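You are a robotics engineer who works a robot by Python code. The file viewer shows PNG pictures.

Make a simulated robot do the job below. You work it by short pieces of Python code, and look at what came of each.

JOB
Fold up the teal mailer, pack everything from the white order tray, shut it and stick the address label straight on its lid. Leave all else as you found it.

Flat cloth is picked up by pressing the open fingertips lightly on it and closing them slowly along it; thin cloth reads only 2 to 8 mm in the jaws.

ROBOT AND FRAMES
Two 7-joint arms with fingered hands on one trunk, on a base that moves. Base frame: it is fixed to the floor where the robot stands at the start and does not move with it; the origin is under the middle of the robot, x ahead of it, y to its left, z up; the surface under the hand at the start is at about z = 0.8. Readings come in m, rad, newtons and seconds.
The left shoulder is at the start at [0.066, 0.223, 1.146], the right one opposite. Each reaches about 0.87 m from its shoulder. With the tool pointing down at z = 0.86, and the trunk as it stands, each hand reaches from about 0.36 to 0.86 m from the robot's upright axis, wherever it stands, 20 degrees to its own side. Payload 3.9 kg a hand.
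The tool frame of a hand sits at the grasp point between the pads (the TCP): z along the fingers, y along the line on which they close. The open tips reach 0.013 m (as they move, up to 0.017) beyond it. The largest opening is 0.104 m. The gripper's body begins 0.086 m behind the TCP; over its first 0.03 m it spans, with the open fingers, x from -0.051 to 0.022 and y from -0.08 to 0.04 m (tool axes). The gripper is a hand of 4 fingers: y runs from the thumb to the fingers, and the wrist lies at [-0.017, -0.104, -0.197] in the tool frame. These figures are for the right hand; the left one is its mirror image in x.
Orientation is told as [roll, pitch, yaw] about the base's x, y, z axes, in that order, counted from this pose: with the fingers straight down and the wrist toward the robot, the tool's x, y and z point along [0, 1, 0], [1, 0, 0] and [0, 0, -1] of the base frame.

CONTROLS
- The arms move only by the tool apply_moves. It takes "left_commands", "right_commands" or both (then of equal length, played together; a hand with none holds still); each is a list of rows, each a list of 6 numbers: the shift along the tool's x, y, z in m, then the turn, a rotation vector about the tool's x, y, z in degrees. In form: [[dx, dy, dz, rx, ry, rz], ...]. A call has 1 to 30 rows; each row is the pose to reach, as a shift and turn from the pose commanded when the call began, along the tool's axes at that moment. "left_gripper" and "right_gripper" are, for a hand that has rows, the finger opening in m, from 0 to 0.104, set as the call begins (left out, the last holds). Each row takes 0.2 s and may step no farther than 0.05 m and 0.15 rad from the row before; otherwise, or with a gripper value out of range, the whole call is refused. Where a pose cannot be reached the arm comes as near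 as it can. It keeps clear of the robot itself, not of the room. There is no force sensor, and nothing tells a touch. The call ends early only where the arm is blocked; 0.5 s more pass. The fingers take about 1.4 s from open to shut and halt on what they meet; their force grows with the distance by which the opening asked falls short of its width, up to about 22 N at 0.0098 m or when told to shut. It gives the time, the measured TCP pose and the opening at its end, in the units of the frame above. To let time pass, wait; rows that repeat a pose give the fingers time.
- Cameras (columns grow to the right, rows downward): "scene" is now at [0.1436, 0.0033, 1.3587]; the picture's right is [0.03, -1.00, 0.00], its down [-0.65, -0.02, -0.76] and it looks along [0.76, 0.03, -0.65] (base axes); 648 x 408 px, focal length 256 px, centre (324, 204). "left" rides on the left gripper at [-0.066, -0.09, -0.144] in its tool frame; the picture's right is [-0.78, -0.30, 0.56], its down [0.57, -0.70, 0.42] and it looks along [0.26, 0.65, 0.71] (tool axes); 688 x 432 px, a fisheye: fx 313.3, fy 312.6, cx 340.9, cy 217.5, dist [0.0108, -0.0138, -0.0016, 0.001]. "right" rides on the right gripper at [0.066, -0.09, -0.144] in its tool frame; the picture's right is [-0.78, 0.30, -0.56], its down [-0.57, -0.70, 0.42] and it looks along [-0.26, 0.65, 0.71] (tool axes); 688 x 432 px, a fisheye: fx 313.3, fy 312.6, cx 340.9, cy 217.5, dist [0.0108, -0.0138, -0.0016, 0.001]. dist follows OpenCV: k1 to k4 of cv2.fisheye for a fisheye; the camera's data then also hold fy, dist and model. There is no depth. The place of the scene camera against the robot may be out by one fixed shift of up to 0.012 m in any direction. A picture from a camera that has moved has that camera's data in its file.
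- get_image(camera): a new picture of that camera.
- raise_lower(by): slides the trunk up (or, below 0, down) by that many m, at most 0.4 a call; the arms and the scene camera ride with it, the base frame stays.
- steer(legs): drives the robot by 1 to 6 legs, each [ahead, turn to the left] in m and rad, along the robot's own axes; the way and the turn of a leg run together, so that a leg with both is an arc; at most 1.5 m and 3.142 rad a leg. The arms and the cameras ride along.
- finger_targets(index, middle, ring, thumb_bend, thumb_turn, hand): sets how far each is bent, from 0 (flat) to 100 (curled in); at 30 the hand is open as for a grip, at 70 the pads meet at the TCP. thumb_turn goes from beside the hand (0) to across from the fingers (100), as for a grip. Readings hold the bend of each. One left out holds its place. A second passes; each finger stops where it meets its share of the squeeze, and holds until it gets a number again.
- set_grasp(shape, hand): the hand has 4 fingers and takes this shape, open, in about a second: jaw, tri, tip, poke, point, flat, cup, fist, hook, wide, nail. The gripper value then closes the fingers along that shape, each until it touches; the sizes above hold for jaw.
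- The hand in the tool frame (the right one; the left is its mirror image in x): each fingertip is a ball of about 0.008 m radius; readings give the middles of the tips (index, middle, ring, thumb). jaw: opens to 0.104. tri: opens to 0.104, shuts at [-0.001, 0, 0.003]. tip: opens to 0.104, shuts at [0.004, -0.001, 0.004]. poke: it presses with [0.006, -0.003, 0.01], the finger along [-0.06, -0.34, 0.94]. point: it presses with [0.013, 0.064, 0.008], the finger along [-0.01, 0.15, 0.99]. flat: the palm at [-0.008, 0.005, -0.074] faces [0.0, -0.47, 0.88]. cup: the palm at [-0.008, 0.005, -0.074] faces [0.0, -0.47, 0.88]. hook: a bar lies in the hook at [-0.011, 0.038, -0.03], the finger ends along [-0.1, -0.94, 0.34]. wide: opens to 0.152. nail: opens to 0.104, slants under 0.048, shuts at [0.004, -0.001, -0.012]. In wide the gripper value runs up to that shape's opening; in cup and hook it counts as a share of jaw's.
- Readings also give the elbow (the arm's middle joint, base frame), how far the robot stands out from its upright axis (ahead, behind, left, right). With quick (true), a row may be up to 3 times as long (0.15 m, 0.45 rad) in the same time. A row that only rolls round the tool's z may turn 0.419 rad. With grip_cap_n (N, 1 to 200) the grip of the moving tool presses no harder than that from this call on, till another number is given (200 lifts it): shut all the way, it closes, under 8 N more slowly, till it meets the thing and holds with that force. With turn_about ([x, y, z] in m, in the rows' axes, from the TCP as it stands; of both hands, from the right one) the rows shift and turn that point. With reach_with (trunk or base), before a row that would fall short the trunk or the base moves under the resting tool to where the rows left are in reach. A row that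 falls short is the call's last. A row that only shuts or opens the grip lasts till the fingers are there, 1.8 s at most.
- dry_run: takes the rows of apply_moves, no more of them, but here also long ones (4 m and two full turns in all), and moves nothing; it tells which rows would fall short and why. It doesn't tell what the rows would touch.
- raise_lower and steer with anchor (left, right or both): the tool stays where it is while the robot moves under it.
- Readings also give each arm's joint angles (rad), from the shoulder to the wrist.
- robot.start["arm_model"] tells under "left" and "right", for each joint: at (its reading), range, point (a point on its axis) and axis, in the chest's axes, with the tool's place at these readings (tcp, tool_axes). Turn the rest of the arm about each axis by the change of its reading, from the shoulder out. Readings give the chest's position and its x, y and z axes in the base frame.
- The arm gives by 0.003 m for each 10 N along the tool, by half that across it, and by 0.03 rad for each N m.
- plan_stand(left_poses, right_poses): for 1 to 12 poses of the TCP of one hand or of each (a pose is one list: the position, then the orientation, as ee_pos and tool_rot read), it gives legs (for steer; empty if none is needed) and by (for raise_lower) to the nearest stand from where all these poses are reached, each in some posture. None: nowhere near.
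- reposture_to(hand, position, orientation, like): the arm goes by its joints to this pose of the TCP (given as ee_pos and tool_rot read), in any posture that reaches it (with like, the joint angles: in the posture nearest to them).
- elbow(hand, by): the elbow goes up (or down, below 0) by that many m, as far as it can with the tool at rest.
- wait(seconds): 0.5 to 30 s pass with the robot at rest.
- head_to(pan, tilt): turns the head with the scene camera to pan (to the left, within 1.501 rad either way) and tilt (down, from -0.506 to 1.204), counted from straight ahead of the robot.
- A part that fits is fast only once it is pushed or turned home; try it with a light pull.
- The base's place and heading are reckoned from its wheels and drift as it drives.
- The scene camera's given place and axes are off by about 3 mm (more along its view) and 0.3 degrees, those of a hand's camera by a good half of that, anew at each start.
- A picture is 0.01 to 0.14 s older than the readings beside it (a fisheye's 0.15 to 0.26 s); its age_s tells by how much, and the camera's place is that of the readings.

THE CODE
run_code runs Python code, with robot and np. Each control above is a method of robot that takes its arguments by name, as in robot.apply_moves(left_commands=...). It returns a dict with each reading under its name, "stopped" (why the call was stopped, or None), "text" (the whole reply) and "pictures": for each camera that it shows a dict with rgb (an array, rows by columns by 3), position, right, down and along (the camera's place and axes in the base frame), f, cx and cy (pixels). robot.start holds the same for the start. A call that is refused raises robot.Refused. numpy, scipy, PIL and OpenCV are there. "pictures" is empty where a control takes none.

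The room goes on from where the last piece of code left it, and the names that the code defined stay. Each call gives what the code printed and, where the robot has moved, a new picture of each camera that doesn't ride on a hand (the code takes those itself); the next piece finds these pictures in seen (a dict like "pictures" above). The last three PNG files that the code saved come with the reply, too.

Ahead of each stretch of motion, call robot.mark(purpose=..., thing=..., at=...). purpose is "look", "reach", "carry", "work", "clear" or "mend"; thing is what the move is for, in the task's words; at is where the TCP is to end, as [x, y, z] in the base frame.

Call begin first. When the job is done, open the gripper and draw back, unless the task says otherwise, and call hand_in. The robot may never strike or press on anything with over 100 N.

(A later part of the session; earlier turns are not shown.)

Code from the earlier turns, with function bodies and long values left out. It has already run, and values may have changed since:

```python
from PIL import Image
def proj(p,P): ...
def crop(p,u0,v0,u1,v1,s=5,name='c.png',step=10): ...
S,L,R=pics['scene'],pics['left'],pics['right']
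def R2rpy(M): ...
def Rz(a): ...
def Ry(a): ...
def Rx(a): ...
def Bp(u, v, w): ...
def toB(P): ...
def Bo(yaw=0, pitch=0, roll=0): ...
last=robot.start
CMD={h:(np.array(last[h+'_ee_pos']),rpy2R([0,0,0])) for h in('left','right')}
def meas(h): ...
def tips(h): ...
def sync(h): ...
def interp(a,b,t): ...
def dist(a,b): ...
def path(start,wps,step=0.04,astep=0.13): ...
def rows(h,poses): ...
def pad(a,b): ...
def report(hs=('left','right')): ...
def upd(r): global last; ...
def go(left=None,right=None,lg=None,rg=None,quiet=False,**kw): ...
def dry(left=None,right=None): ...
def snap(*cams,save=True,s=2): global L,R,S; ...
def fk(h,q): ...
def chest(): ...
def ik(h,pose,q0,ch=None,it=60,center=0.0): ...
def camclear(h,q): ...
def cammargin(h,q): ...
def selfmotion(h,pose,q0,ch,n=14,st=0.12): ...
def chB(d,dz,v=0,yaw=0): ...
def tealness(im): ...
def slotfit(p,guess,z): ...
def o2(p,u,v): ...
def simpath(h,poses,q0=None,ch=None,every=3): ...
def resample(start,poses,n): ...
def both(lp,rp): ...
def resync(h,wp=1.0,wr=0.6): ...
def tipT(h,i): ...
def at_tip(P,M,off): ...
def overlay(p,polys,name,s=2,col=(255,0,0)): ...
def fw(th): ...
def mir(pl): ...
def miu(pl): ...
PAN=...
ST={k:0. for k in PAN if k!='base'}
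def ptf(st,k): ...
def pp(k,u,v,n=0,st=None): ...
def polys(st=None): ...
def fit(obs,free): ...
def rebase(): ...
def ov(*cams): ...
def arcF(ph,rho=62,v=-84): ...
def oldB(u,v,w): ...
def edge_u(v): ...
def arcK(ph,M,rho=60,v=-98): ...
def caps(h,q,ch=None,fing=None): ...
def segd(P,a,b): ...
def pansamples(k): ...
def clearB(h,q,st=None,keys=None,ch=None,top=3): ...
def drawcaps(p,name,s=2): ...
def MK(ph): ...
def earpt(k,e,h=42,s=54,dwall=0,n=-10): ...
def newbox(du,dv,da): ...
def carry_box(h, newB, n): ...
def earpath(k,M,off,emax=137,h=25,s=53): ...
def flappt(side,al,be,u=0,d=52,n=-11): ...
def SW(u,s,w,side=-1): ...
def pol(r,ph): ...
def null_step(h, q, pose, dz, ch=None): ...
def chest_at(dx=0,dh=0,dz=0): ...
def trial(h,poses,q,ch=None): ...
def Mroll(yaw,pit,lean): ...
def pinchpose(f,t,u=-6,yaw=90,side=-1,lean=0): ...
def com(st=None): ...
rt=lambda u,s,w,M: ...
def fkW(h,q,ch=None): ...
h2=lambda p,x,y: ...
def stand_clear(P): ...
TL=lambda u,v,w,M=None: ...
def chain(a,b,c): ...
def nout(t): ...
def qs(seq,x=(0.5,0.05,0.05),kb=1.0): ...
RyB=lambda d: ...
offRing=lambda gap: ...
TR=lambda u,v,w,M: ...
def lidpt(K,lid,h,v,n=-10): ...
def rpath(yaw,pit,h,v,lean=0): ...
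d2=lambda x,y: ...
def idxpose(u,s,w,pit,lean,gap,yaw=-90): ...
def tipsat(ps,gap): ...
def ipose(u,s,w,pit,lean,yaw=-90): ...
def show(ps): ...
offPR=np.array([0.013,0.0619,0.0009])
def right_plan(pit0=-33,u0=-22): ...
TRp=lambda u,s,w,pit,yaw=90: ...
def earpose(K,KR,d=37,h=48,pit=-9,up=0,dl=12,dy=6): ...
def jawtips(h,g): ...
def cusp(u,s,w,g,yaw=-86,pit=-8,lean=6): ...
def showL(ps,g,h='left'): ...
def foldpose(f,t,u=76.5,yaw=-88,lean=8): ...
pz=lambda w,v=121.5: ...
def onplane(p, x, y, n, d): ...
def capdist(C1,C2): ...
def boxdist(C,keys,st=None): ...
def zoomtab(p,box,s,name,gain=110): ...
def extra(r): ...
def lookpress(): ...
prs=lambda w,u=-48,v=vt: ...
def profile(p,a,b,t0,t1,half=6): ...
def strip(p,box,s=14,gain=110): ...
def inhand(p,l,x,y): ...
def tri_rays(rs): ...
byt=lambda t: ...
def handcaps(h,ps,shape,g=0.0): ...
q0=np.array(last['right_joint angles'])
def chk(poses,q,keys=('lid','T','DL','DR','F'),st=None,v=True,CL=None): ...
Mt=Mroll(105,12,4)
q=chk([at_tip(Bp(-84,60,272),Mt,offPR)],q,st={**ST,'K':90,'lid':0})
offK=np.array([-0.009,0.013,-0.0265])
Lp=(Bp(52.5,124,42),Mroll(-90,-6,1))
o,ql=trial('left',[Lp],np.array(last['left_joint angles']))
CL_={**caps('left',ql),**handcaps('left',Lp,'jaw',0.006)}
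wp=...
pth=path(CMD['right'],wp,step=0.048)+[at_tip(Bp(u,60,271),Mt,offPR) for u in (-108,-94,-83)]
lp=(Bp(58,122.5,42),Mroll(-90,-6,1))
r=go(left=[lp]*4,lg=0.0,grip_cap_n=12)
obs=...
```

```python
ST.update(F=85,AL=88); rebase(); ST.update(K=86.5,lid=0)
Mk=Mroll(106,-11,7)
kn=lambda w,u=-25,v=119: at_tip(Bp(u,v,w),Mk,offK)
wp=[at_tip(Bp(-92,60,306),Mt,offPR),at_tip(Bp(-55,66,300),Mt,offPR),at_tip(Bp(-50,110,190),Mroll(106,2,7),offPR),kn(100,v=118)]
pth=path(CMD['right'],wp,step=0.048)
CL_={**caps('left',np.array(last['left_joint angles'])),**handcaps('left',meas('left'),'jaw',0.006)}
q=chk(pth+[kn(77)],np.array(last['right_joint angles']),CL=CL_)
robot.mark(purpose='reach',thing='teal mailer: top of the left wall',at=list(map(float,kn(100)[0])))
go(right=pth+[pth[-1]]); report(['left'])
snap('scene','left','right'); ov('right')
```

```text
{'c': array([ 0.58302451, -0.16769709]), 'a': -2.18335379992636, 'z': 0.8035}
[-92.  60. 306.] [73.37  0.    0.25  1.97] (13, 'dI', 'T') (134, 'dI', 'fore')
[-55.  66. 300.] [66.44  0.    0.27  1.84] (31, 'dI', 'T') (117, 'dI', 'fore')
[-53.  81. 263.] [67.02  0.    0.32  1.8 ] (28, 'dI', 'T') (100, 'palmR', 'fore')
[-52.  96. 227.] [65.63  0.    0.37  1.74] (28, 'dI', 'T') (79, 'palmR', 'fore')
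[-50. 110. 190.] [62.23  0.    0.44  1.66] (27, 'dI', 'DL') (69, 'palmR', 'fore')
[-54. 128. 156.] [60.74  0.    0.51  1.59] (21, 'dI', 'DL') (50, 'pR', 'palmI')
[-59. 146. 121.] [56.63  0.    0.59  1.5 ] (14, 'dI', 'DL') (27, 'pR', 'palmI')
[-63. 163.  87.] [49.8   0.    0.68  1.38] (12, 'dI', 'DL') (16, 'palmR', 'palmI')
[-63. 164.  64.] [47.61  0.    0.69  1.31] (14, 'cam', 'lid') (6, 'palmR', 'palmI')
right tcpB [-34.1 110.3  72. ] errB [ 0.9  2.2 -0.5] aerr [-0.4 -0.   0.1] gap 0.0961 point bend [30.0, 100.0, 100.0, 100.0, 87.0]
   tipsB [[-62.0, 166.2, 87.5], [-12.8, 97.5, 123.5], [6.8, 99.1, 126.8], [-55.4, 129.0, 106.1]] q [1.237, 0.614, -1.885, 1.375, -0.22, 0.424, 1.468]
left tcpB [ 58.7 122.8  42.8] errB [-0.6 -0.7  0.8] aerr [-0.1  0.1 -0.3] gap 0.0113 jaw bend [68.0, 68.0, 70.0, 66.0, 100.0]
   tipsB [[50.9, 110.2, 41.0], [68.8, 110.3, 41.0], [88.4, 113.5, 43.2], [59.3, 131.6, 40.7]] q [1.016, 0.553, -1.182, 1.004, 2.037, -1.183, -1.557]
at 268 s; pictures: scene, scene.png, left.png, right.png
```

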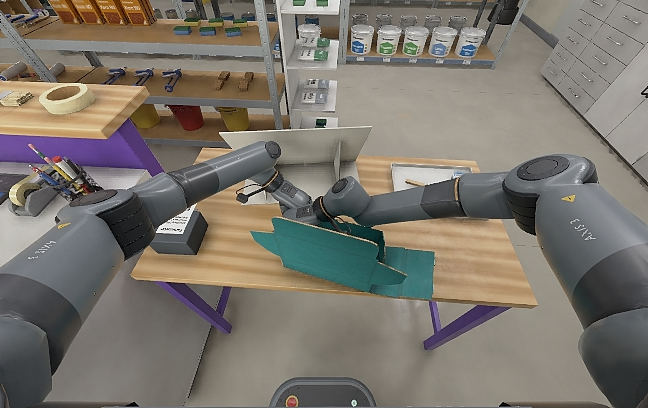

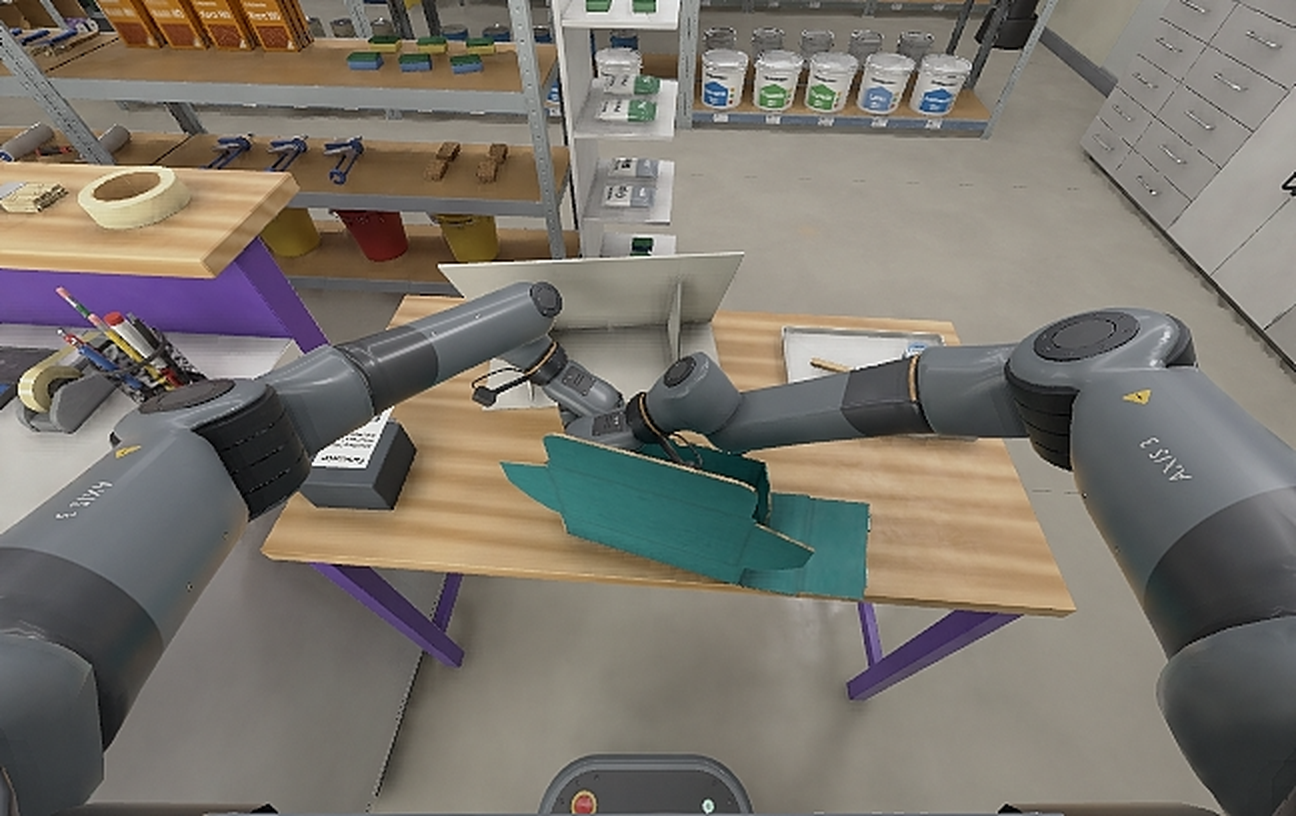

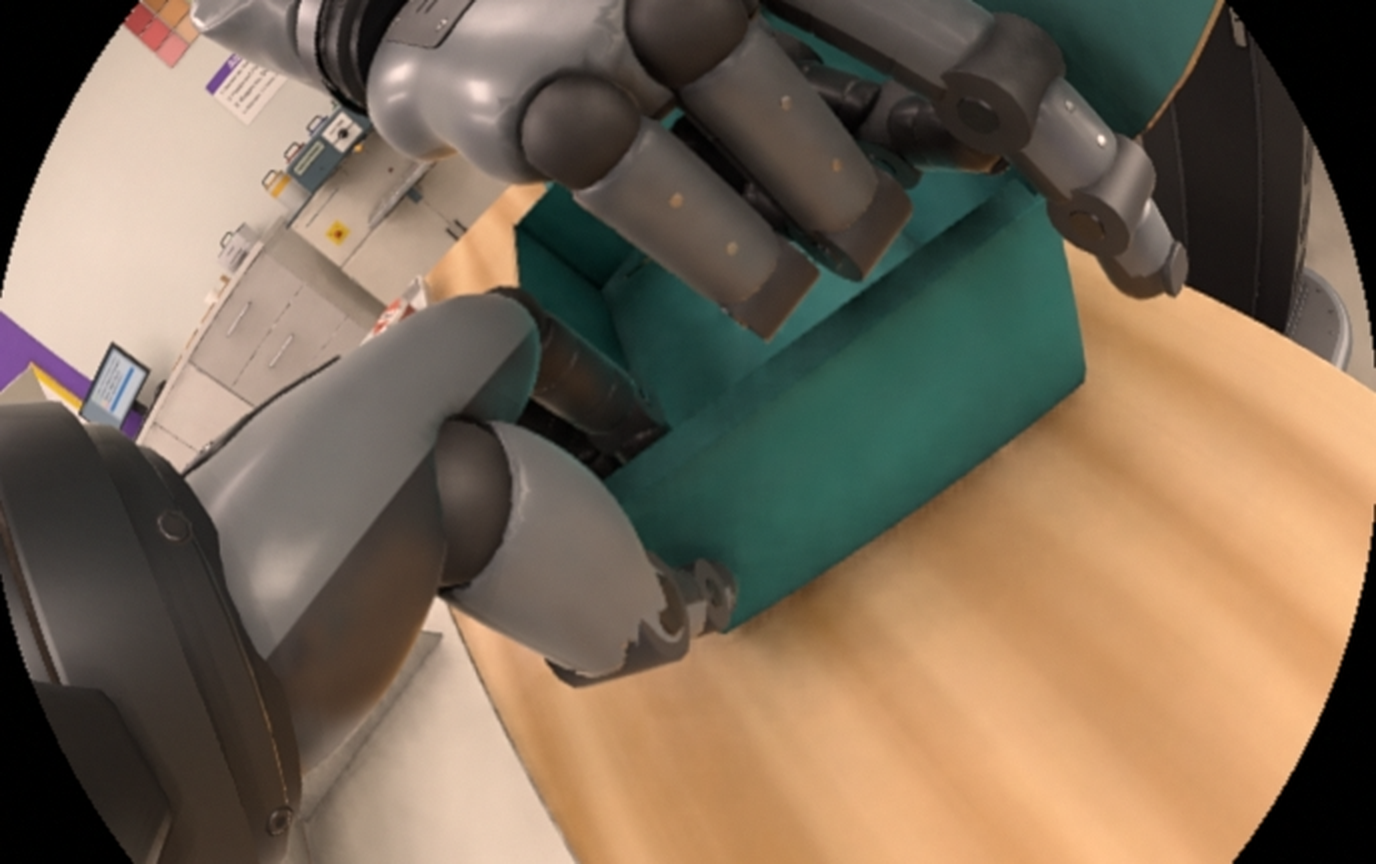

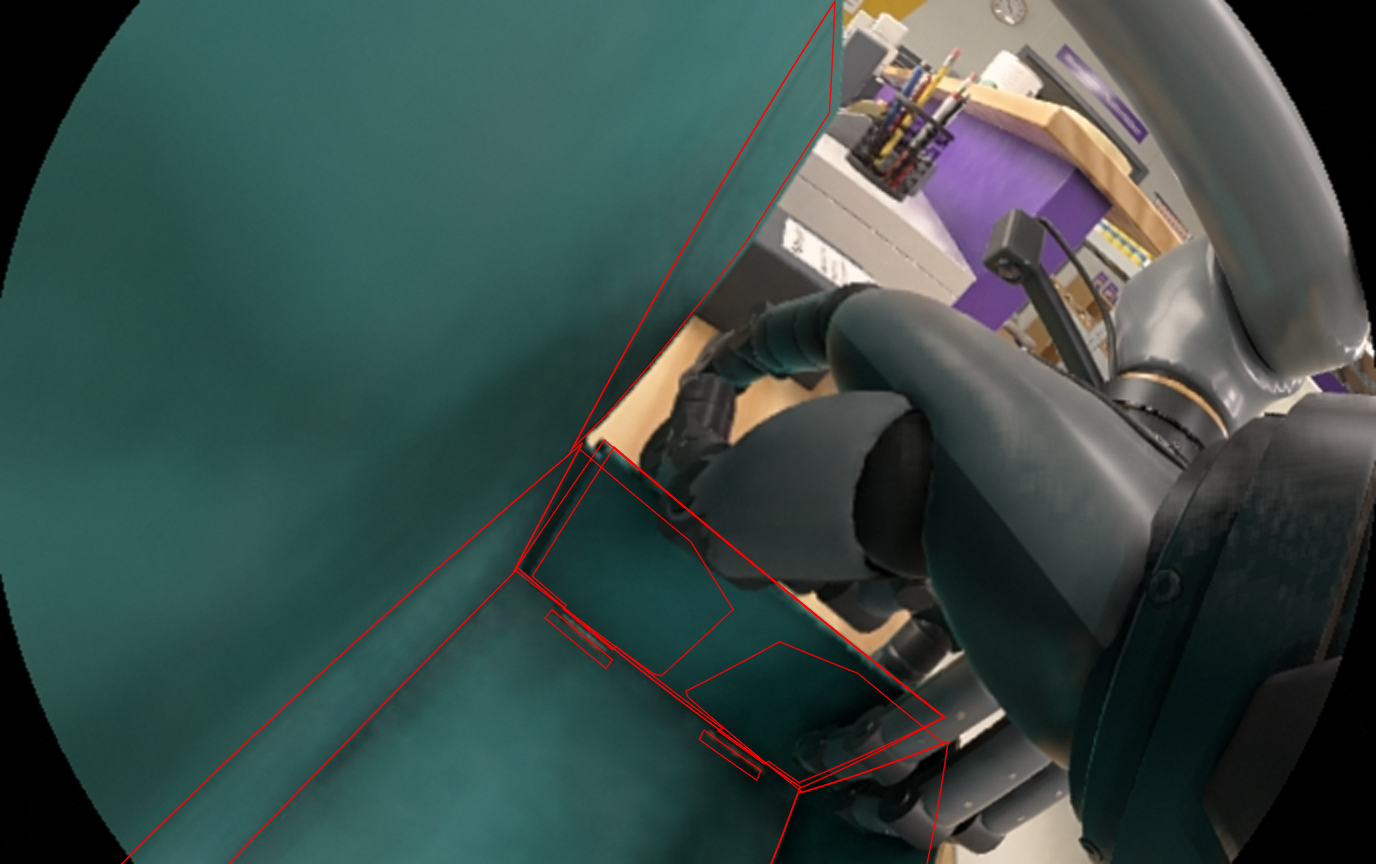

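```python
def tabzoom(name,half=34,s=9):
    ims=[]
    for u in (-38,38):
        c=proj(R,Bp(u,117,1)).round().astype(int); ims.append(zoomtab(R,(c[0]-half,c[1]-26,c[0]+half,c[1]+26),s,'tmp.jpg',gain=75))
    a=np.hstack(ims); Image.fromarray(a).save(name); return a
t0=tabzoom('c1.png')
robot.mark(purpose='work',thing='teal mailer: press the left wall top down',at=list(map(float,kn(76)[0])))
r=go(right=[kn(88,v=118),kn(81,v=118),kn(76,v=118),kn(76,v=118)]); report(['left']); print(extra(r),last['right_fingertips'])
snap('left','right'); t1=tabzoom('c1.png'); Image.fromarray(np.vstack([t0,t1])).save('c1.png')
```

```text
right tcpB [-34.2 108.6  53.9] errB [0.8 0.5 5.4] aerr [0.3 0.1 0.1] gap 0.0961 point bend [30.0, 100.0, 100.0, 100.0, 87.0]
   tipsB [[-62.0, 164.4, 70.1], [-12.8, 95.2, 105.2], [6.8, 96.7, 108.5], [-54.8, 127.8, 89.1]] q [1.185, 0.583, -1.869, 1.319, -0.215, 0.435, 1.421]
left tcpB [ 60.1 121.7  41.7] errB [ 0.8 -1.8 -0.3] aerr [-0.1  0.2 -0.2] gap 0.0098 jaw bend [68.0, 68.0, 70.0, 67.0, 100.0]
   tipsB [[51.3, 110.5, 39.9], [70.4, 109.8, 39.1], [89.3, 113.9, 41.8], [60.0, 131.4, 38.8]] q [1.014, 0.552, -1.182, 0.998, 2.037, -1.183, -1.559]
[] [[0.013, 0.0631, -0.0003], [-0.0107, -0.0062, -0.0558], [-0.0294, -0.0088, -0.0621], [0.0185, 0.0312, -0.0268]]
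at 269 s; pictures: scene, left.png, right.png, c1.png
```

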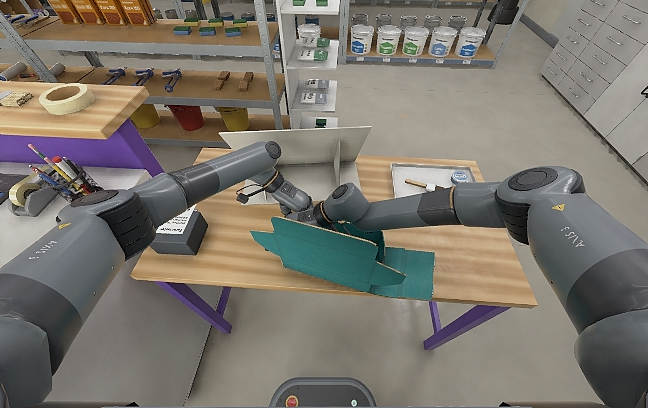

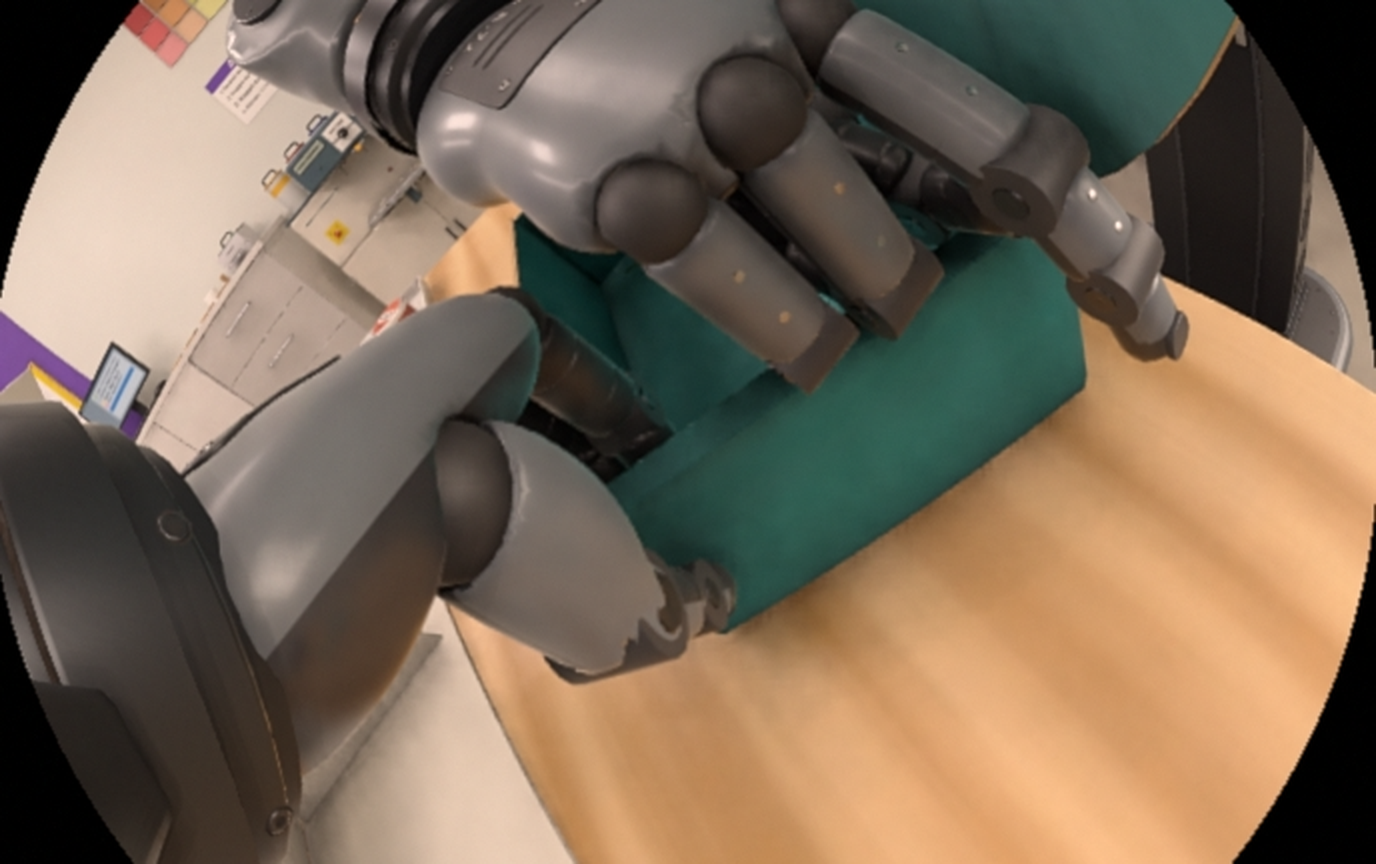

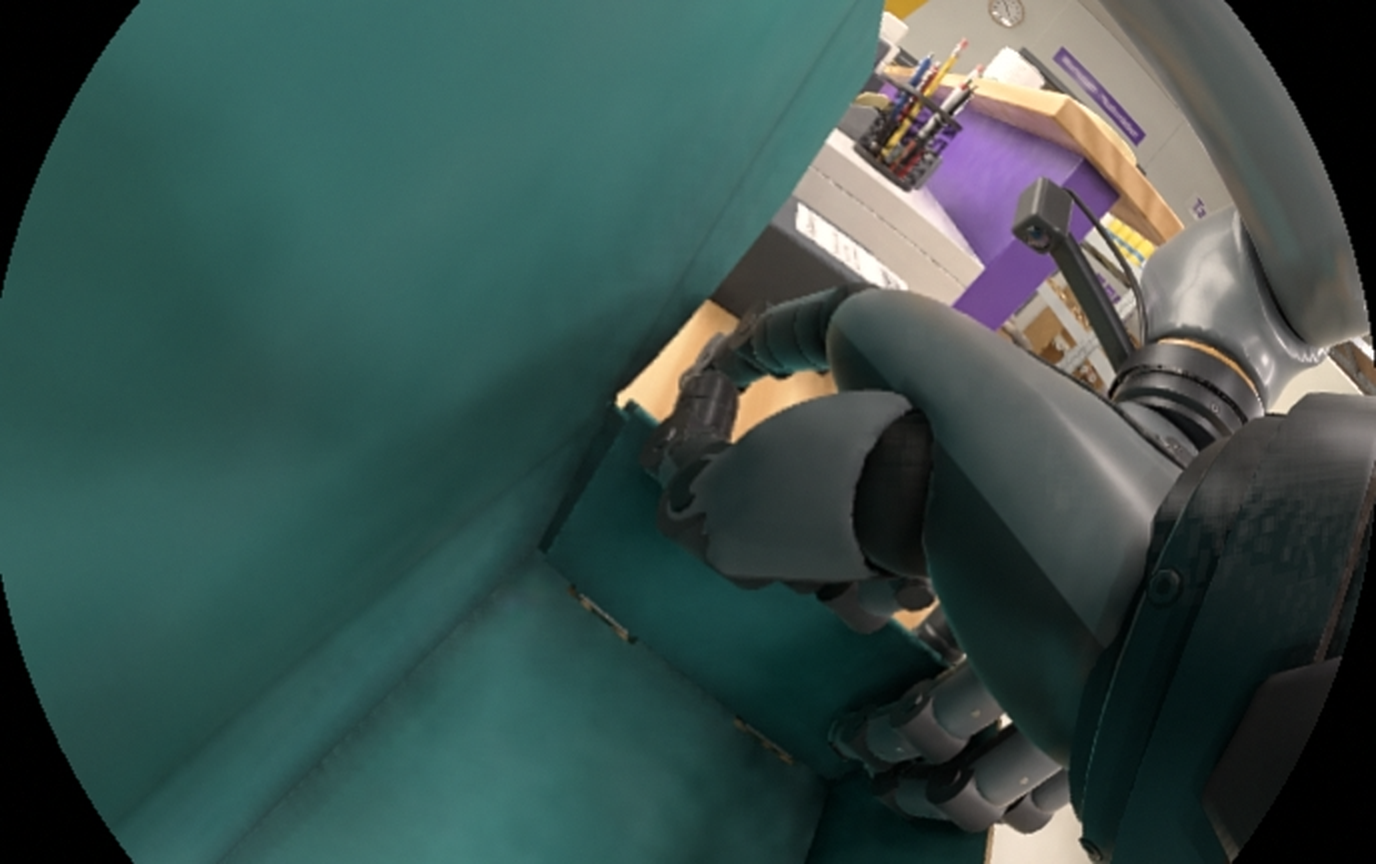

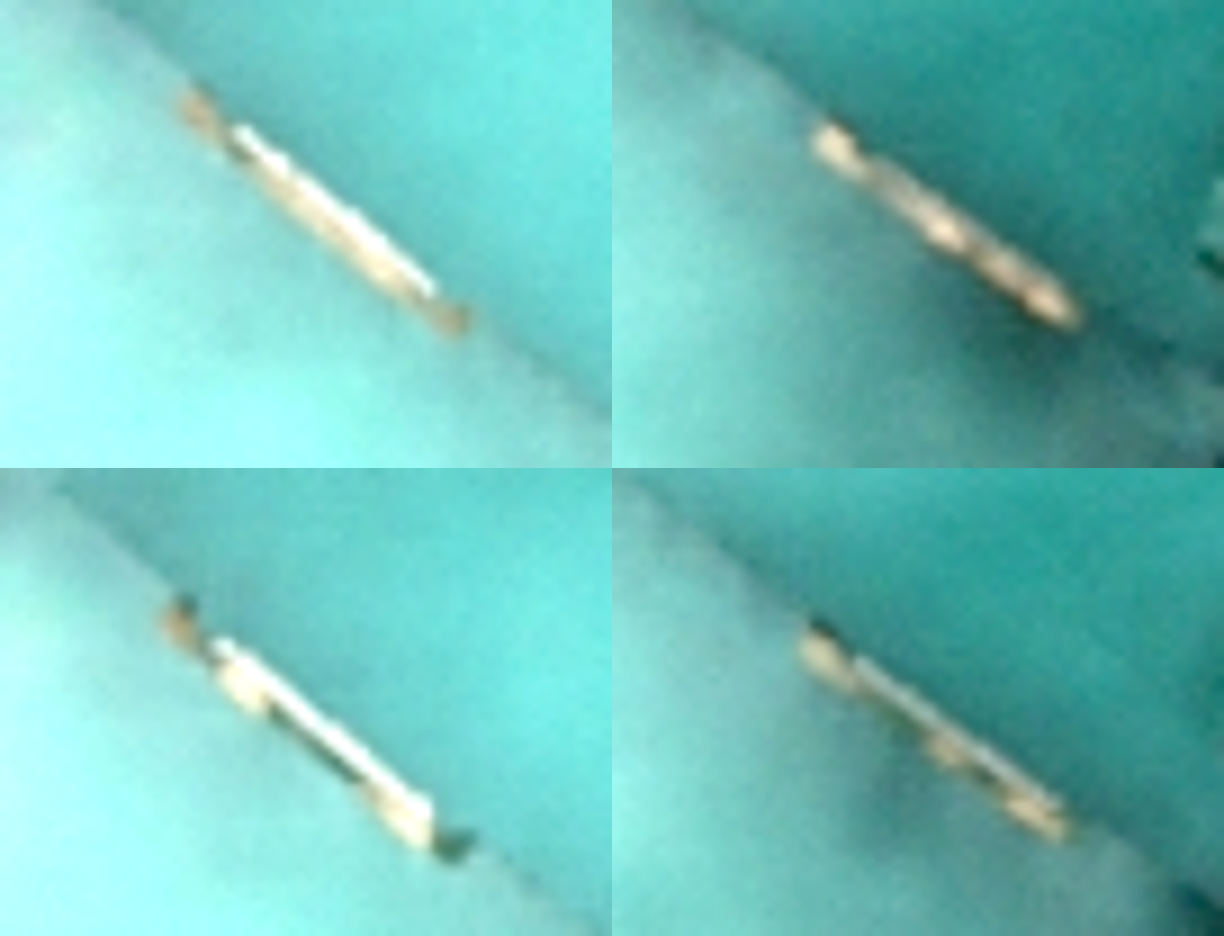

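```python
r=go(right=[kn(73,v=118),kn(70,v=118),kn(67.5,v=118),kn(67.5,v=118)]); report(['left']); print(extra(r),last['right_fingertips'])
snap('left','right'); t2=tabzoom('c1.png'); Image.fromarray(np.vstack([t1,t2])).save('c1.png')
```

```text
right tcpB [-33.3 110.1  51.1] errB [ 1.6  2.  11.1] aerr [ 0.9 -0.1 -0. ] gap 0.0961 point bend [30.0, 100.0, 100.0, 100.0, 88.0]
   tipsB [[-61.2, 165.8, 67.8], [-12.1, 96.2, 102.3], [7.5, 97.7, 105.7], [-53.7, 129.2, 86.8]] q [1.171, 0.578, -1.861, 1.307, -0.211, 0.438, 1.405]
left tcpB [ 58.7 122.4  39.9] errB [-0.7 -1.1 -2.1] aerr [ 0.1 -0.  -0. ] gap 0.0089 jaw bend [68.0, 67.0, 71.0, 67.0, 100.0]
   tipsB [[49.9, 111.2, 38.0], [69.0, 110.6, 37.3], [89.1, 115.7, 39.7], [58.5, 132.2, 37.0]] q [1.014, 0.552, -1.183, 1.0, 2.033, -1.178, -1.557]
[] [[0.013, 0.0631, -0.0003], [-0.0107, -0.0062, -0.0558], [-0.0294, -0.0088, -0.0621], [0.0181, 0.0314, -0.0272]]
at 270 s; pictures: scene, left.png, right.png, c1.png
```

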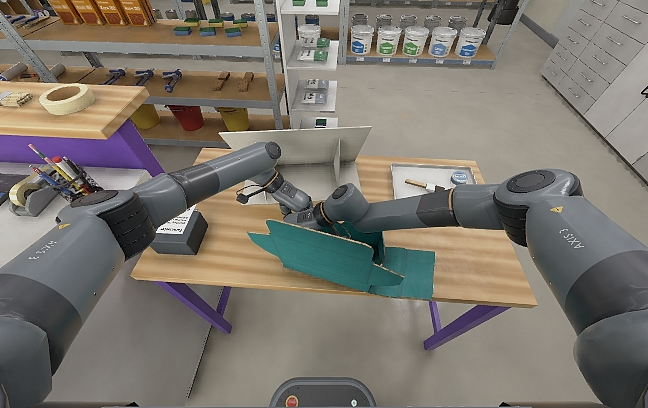

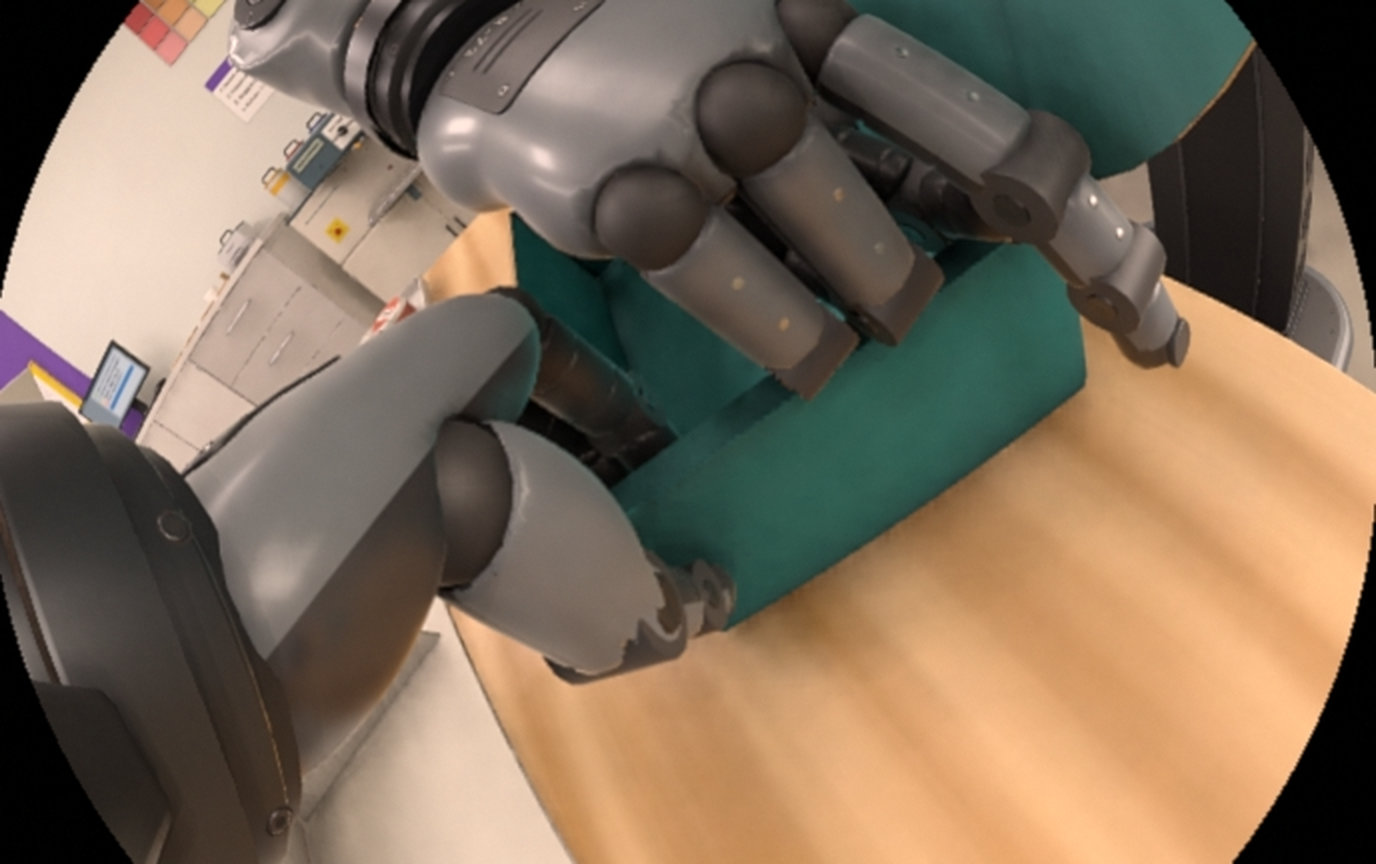

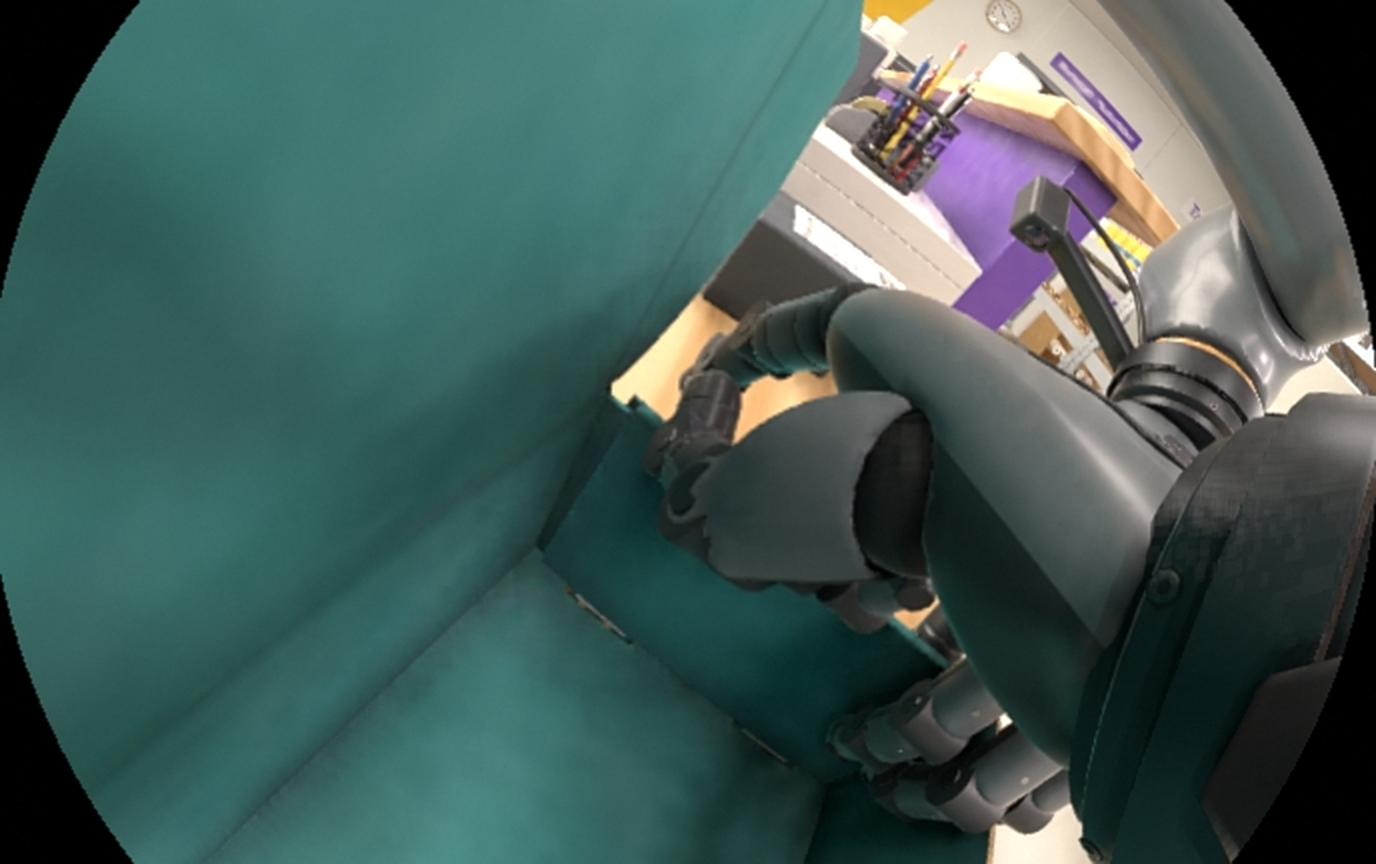

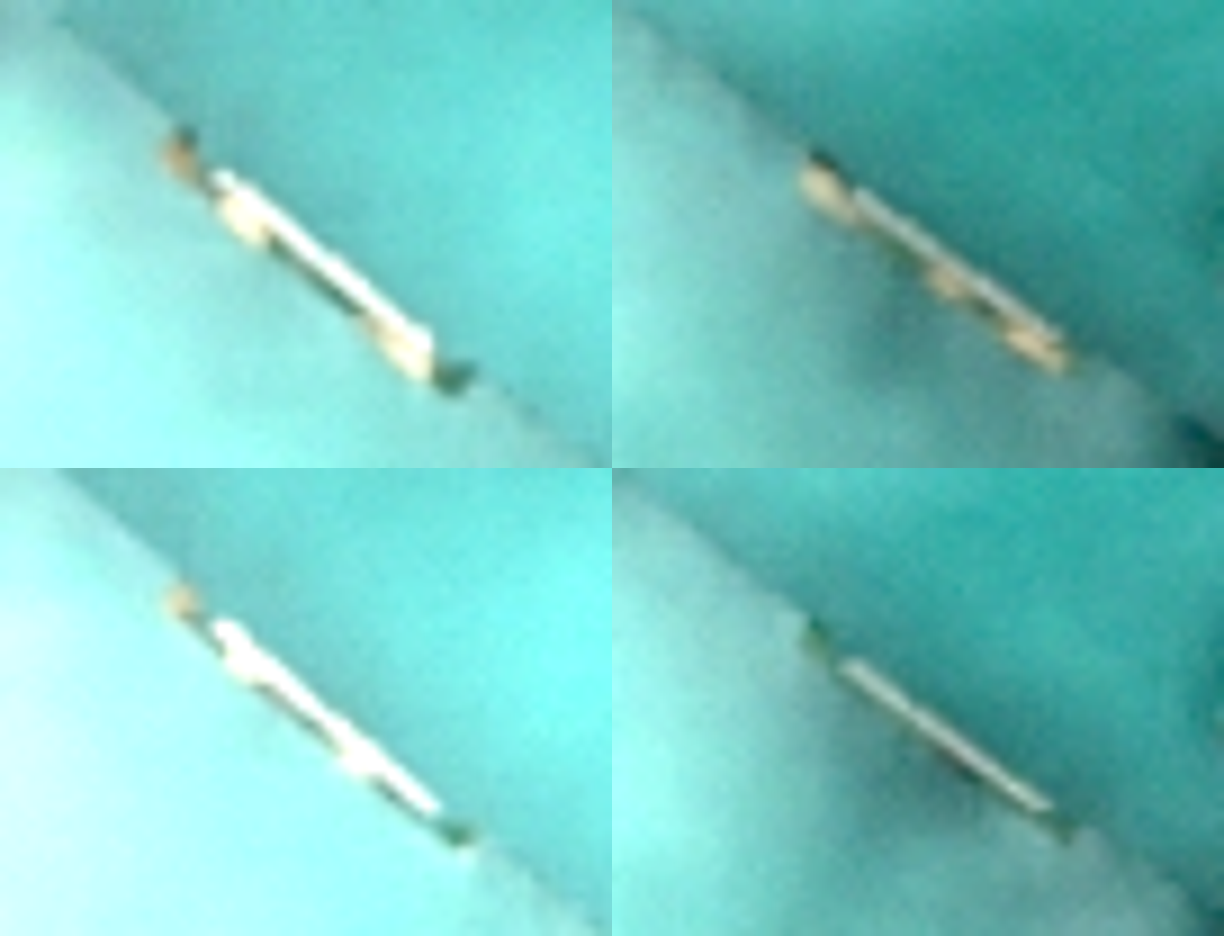

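```python
lp2=(CMD['left'][0]-np.array([0,0,0.005]),CMD['left'][1])
r=go(right=[kn(65.5,v=117.5),kn(63.5,v=117),kn(63.5,v=117)],left=[interp(CMD['left'],lp2,0.5),lp2,lp2]); print(extra(r))
snap('left','right'); t3=tabzoom('c1.png'); Image.fromarray(np.vstack([t2,t3])).save('c1.png')
```

```text
left tcpB [ 58.6 121.1  39.3] errB [-0.7 -2.4  2.3] aerr [ 0.1 -0.2 -0. ] gap 0.0089 jaw bend [68.0, 67.0, 71.0, 67.0, 100.0]
   tipsB [[49.9, 109.9, 37.4], [69.0, 109.3, 36.7], [89.1, 114.4, 39.1], [58.5, 130.9, 36.4]] q [1.012, 0.541, -1.182, 0.984, 2.032, -1.18, -1.566]
right tcpB [-33.  109.9  50.2] errB [ 1.9  2.8 14.2] aerr [1.2 0.  0.1] gap 0.0961 point bend [30.0, 100.0, 100.0, 100.0, 87.0]
   tipsB [[-61.0, 165.4, 67.2], [-11.6, 95.8, 101.3], [7.9, 97.3, 104.6], [-53.0, 128.2, 86.9]] q [1.164, 0.574, -1.855, 1.299, -0.208, 0.445, 1.398]
["left joints allow a turn about the tool's z of: [0.349, -0.698]"]
at 271 s; pictures: scene, left.png, right.png, c1.png
```

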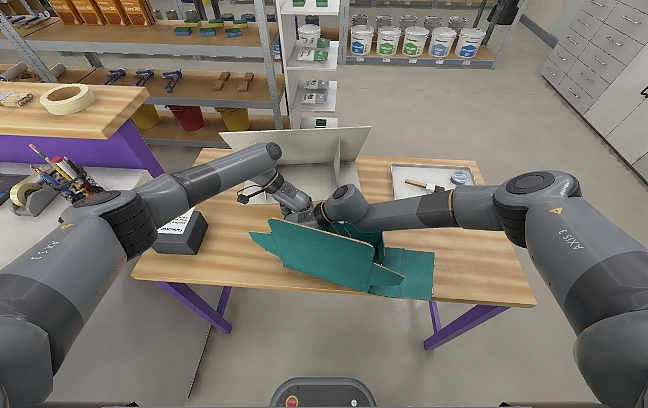

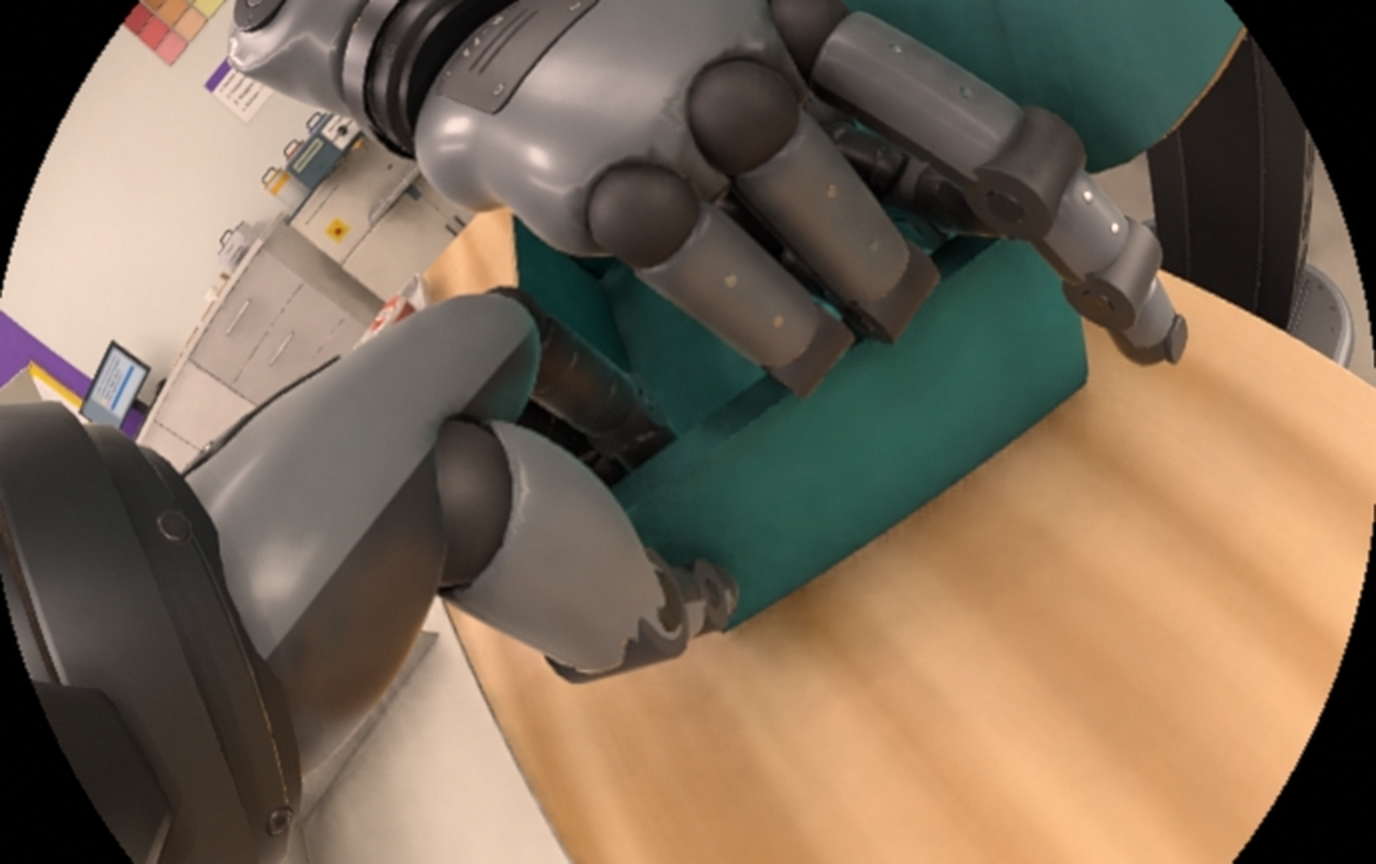

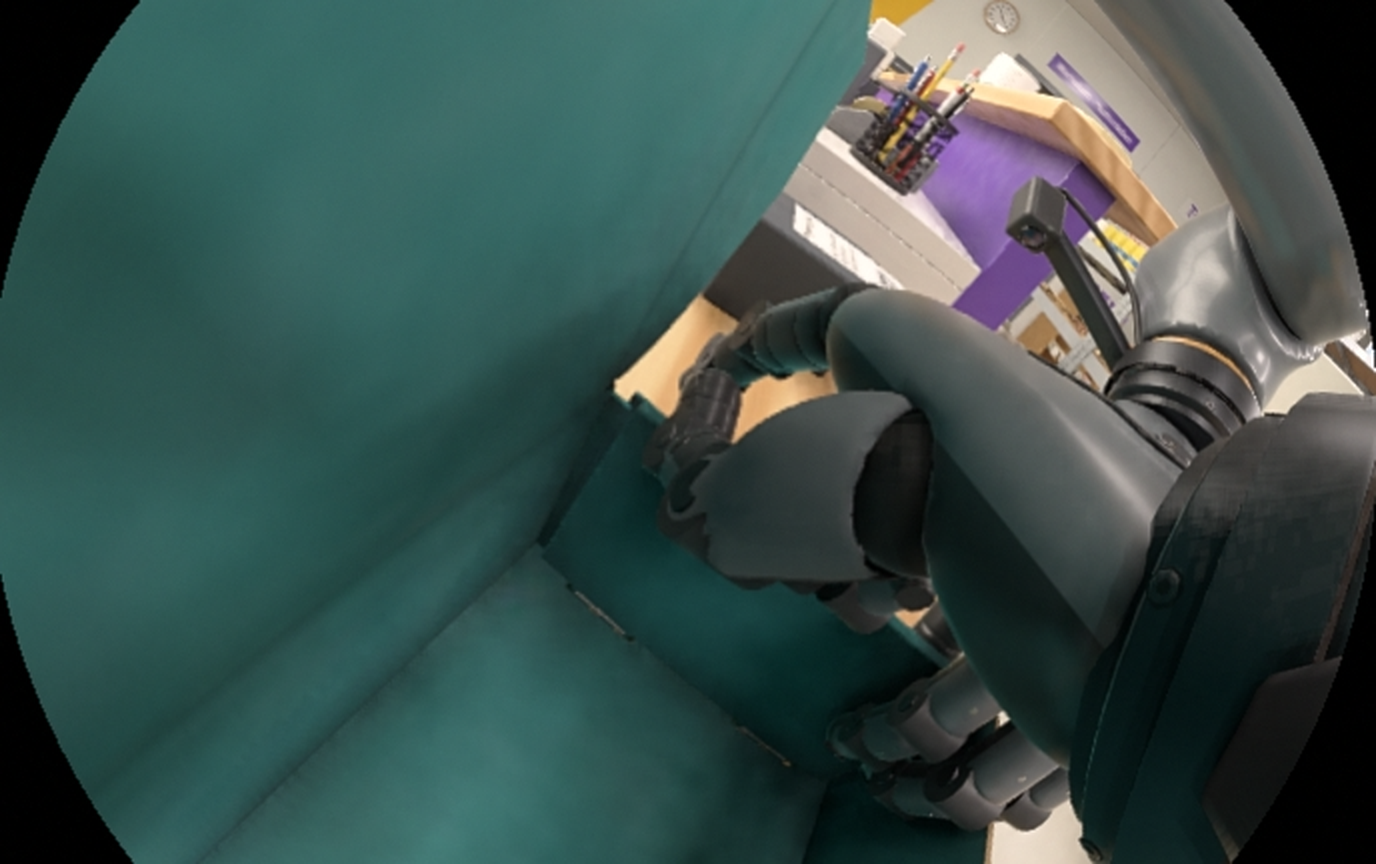

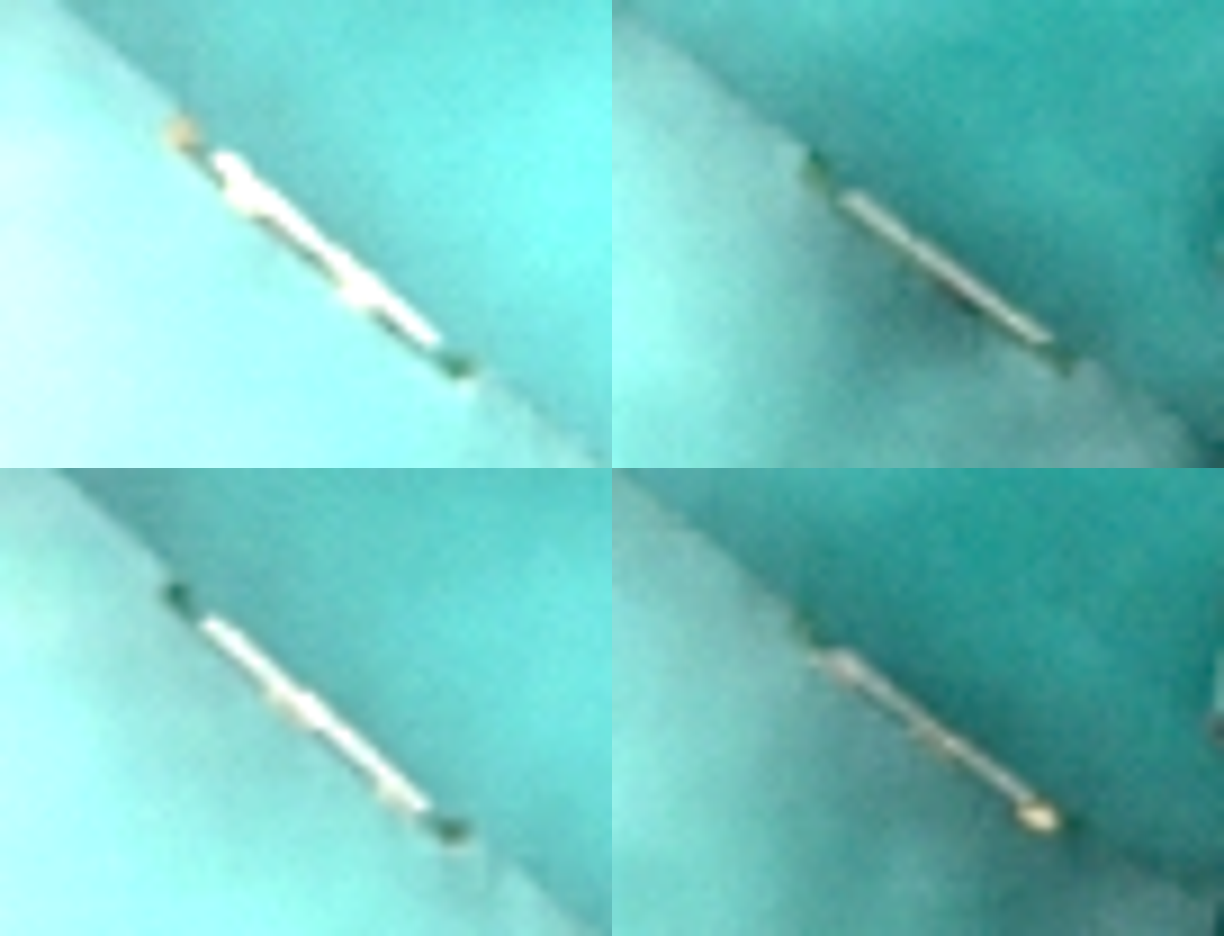

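```python
r=go(right=[kn(62,v=116.5),kn(60.5,v=116)]+[kn(60.5,v=116)]*6,left=[CMD['left']]*8,lg=0.0,grip_cap_n=4); print(extra(r))
snap('left','right'); t4=tabzoom('c1.png'); Image.fromarray(np.vstack([t3,t4])).save('c1.png')
```

```text
left tcpB [ 58.2 120.7  39.7] errB [-1.1 -2.8  2.7] aerr [ 0.1 -0.  -0. ] gap 0.0068 jaw bend [67.0, 67.0, 71.0, 67.0, 100.0]
   tipsB [[49.3, 107.9, 37.4], [68.6, 108.0, 36.7], [88.7, 114.0, 39.5], [59.0, 131.0, 35.9]] q [1.012, 0.541, -1.182, 0.983, 2.032, -1.182, -1.564]
right tcpB [-34.1 107.8  50.2] errB [ 0.9  1.7 17.2] aerr [ 1.2  0.3 -0.1] gap 0.0961 point bend [30.0, 100.0, 100.0, 100.0, 87.0]
   tipsB [[-61.7, 163.4, 67.4], [-12.4, 93.6, 101.2], [7.1, 95.0, 104.4], [-54.2, 126.4, 85.3]] q [1.161, 0.576, -1.852, 1.295, -0.206, 0.449, 1.395]
["left joints allow a turn about the tool's z of: [0.349, -0.698]"]
at 273 s; pictures: scene, left.png, right.png, c1.png
```

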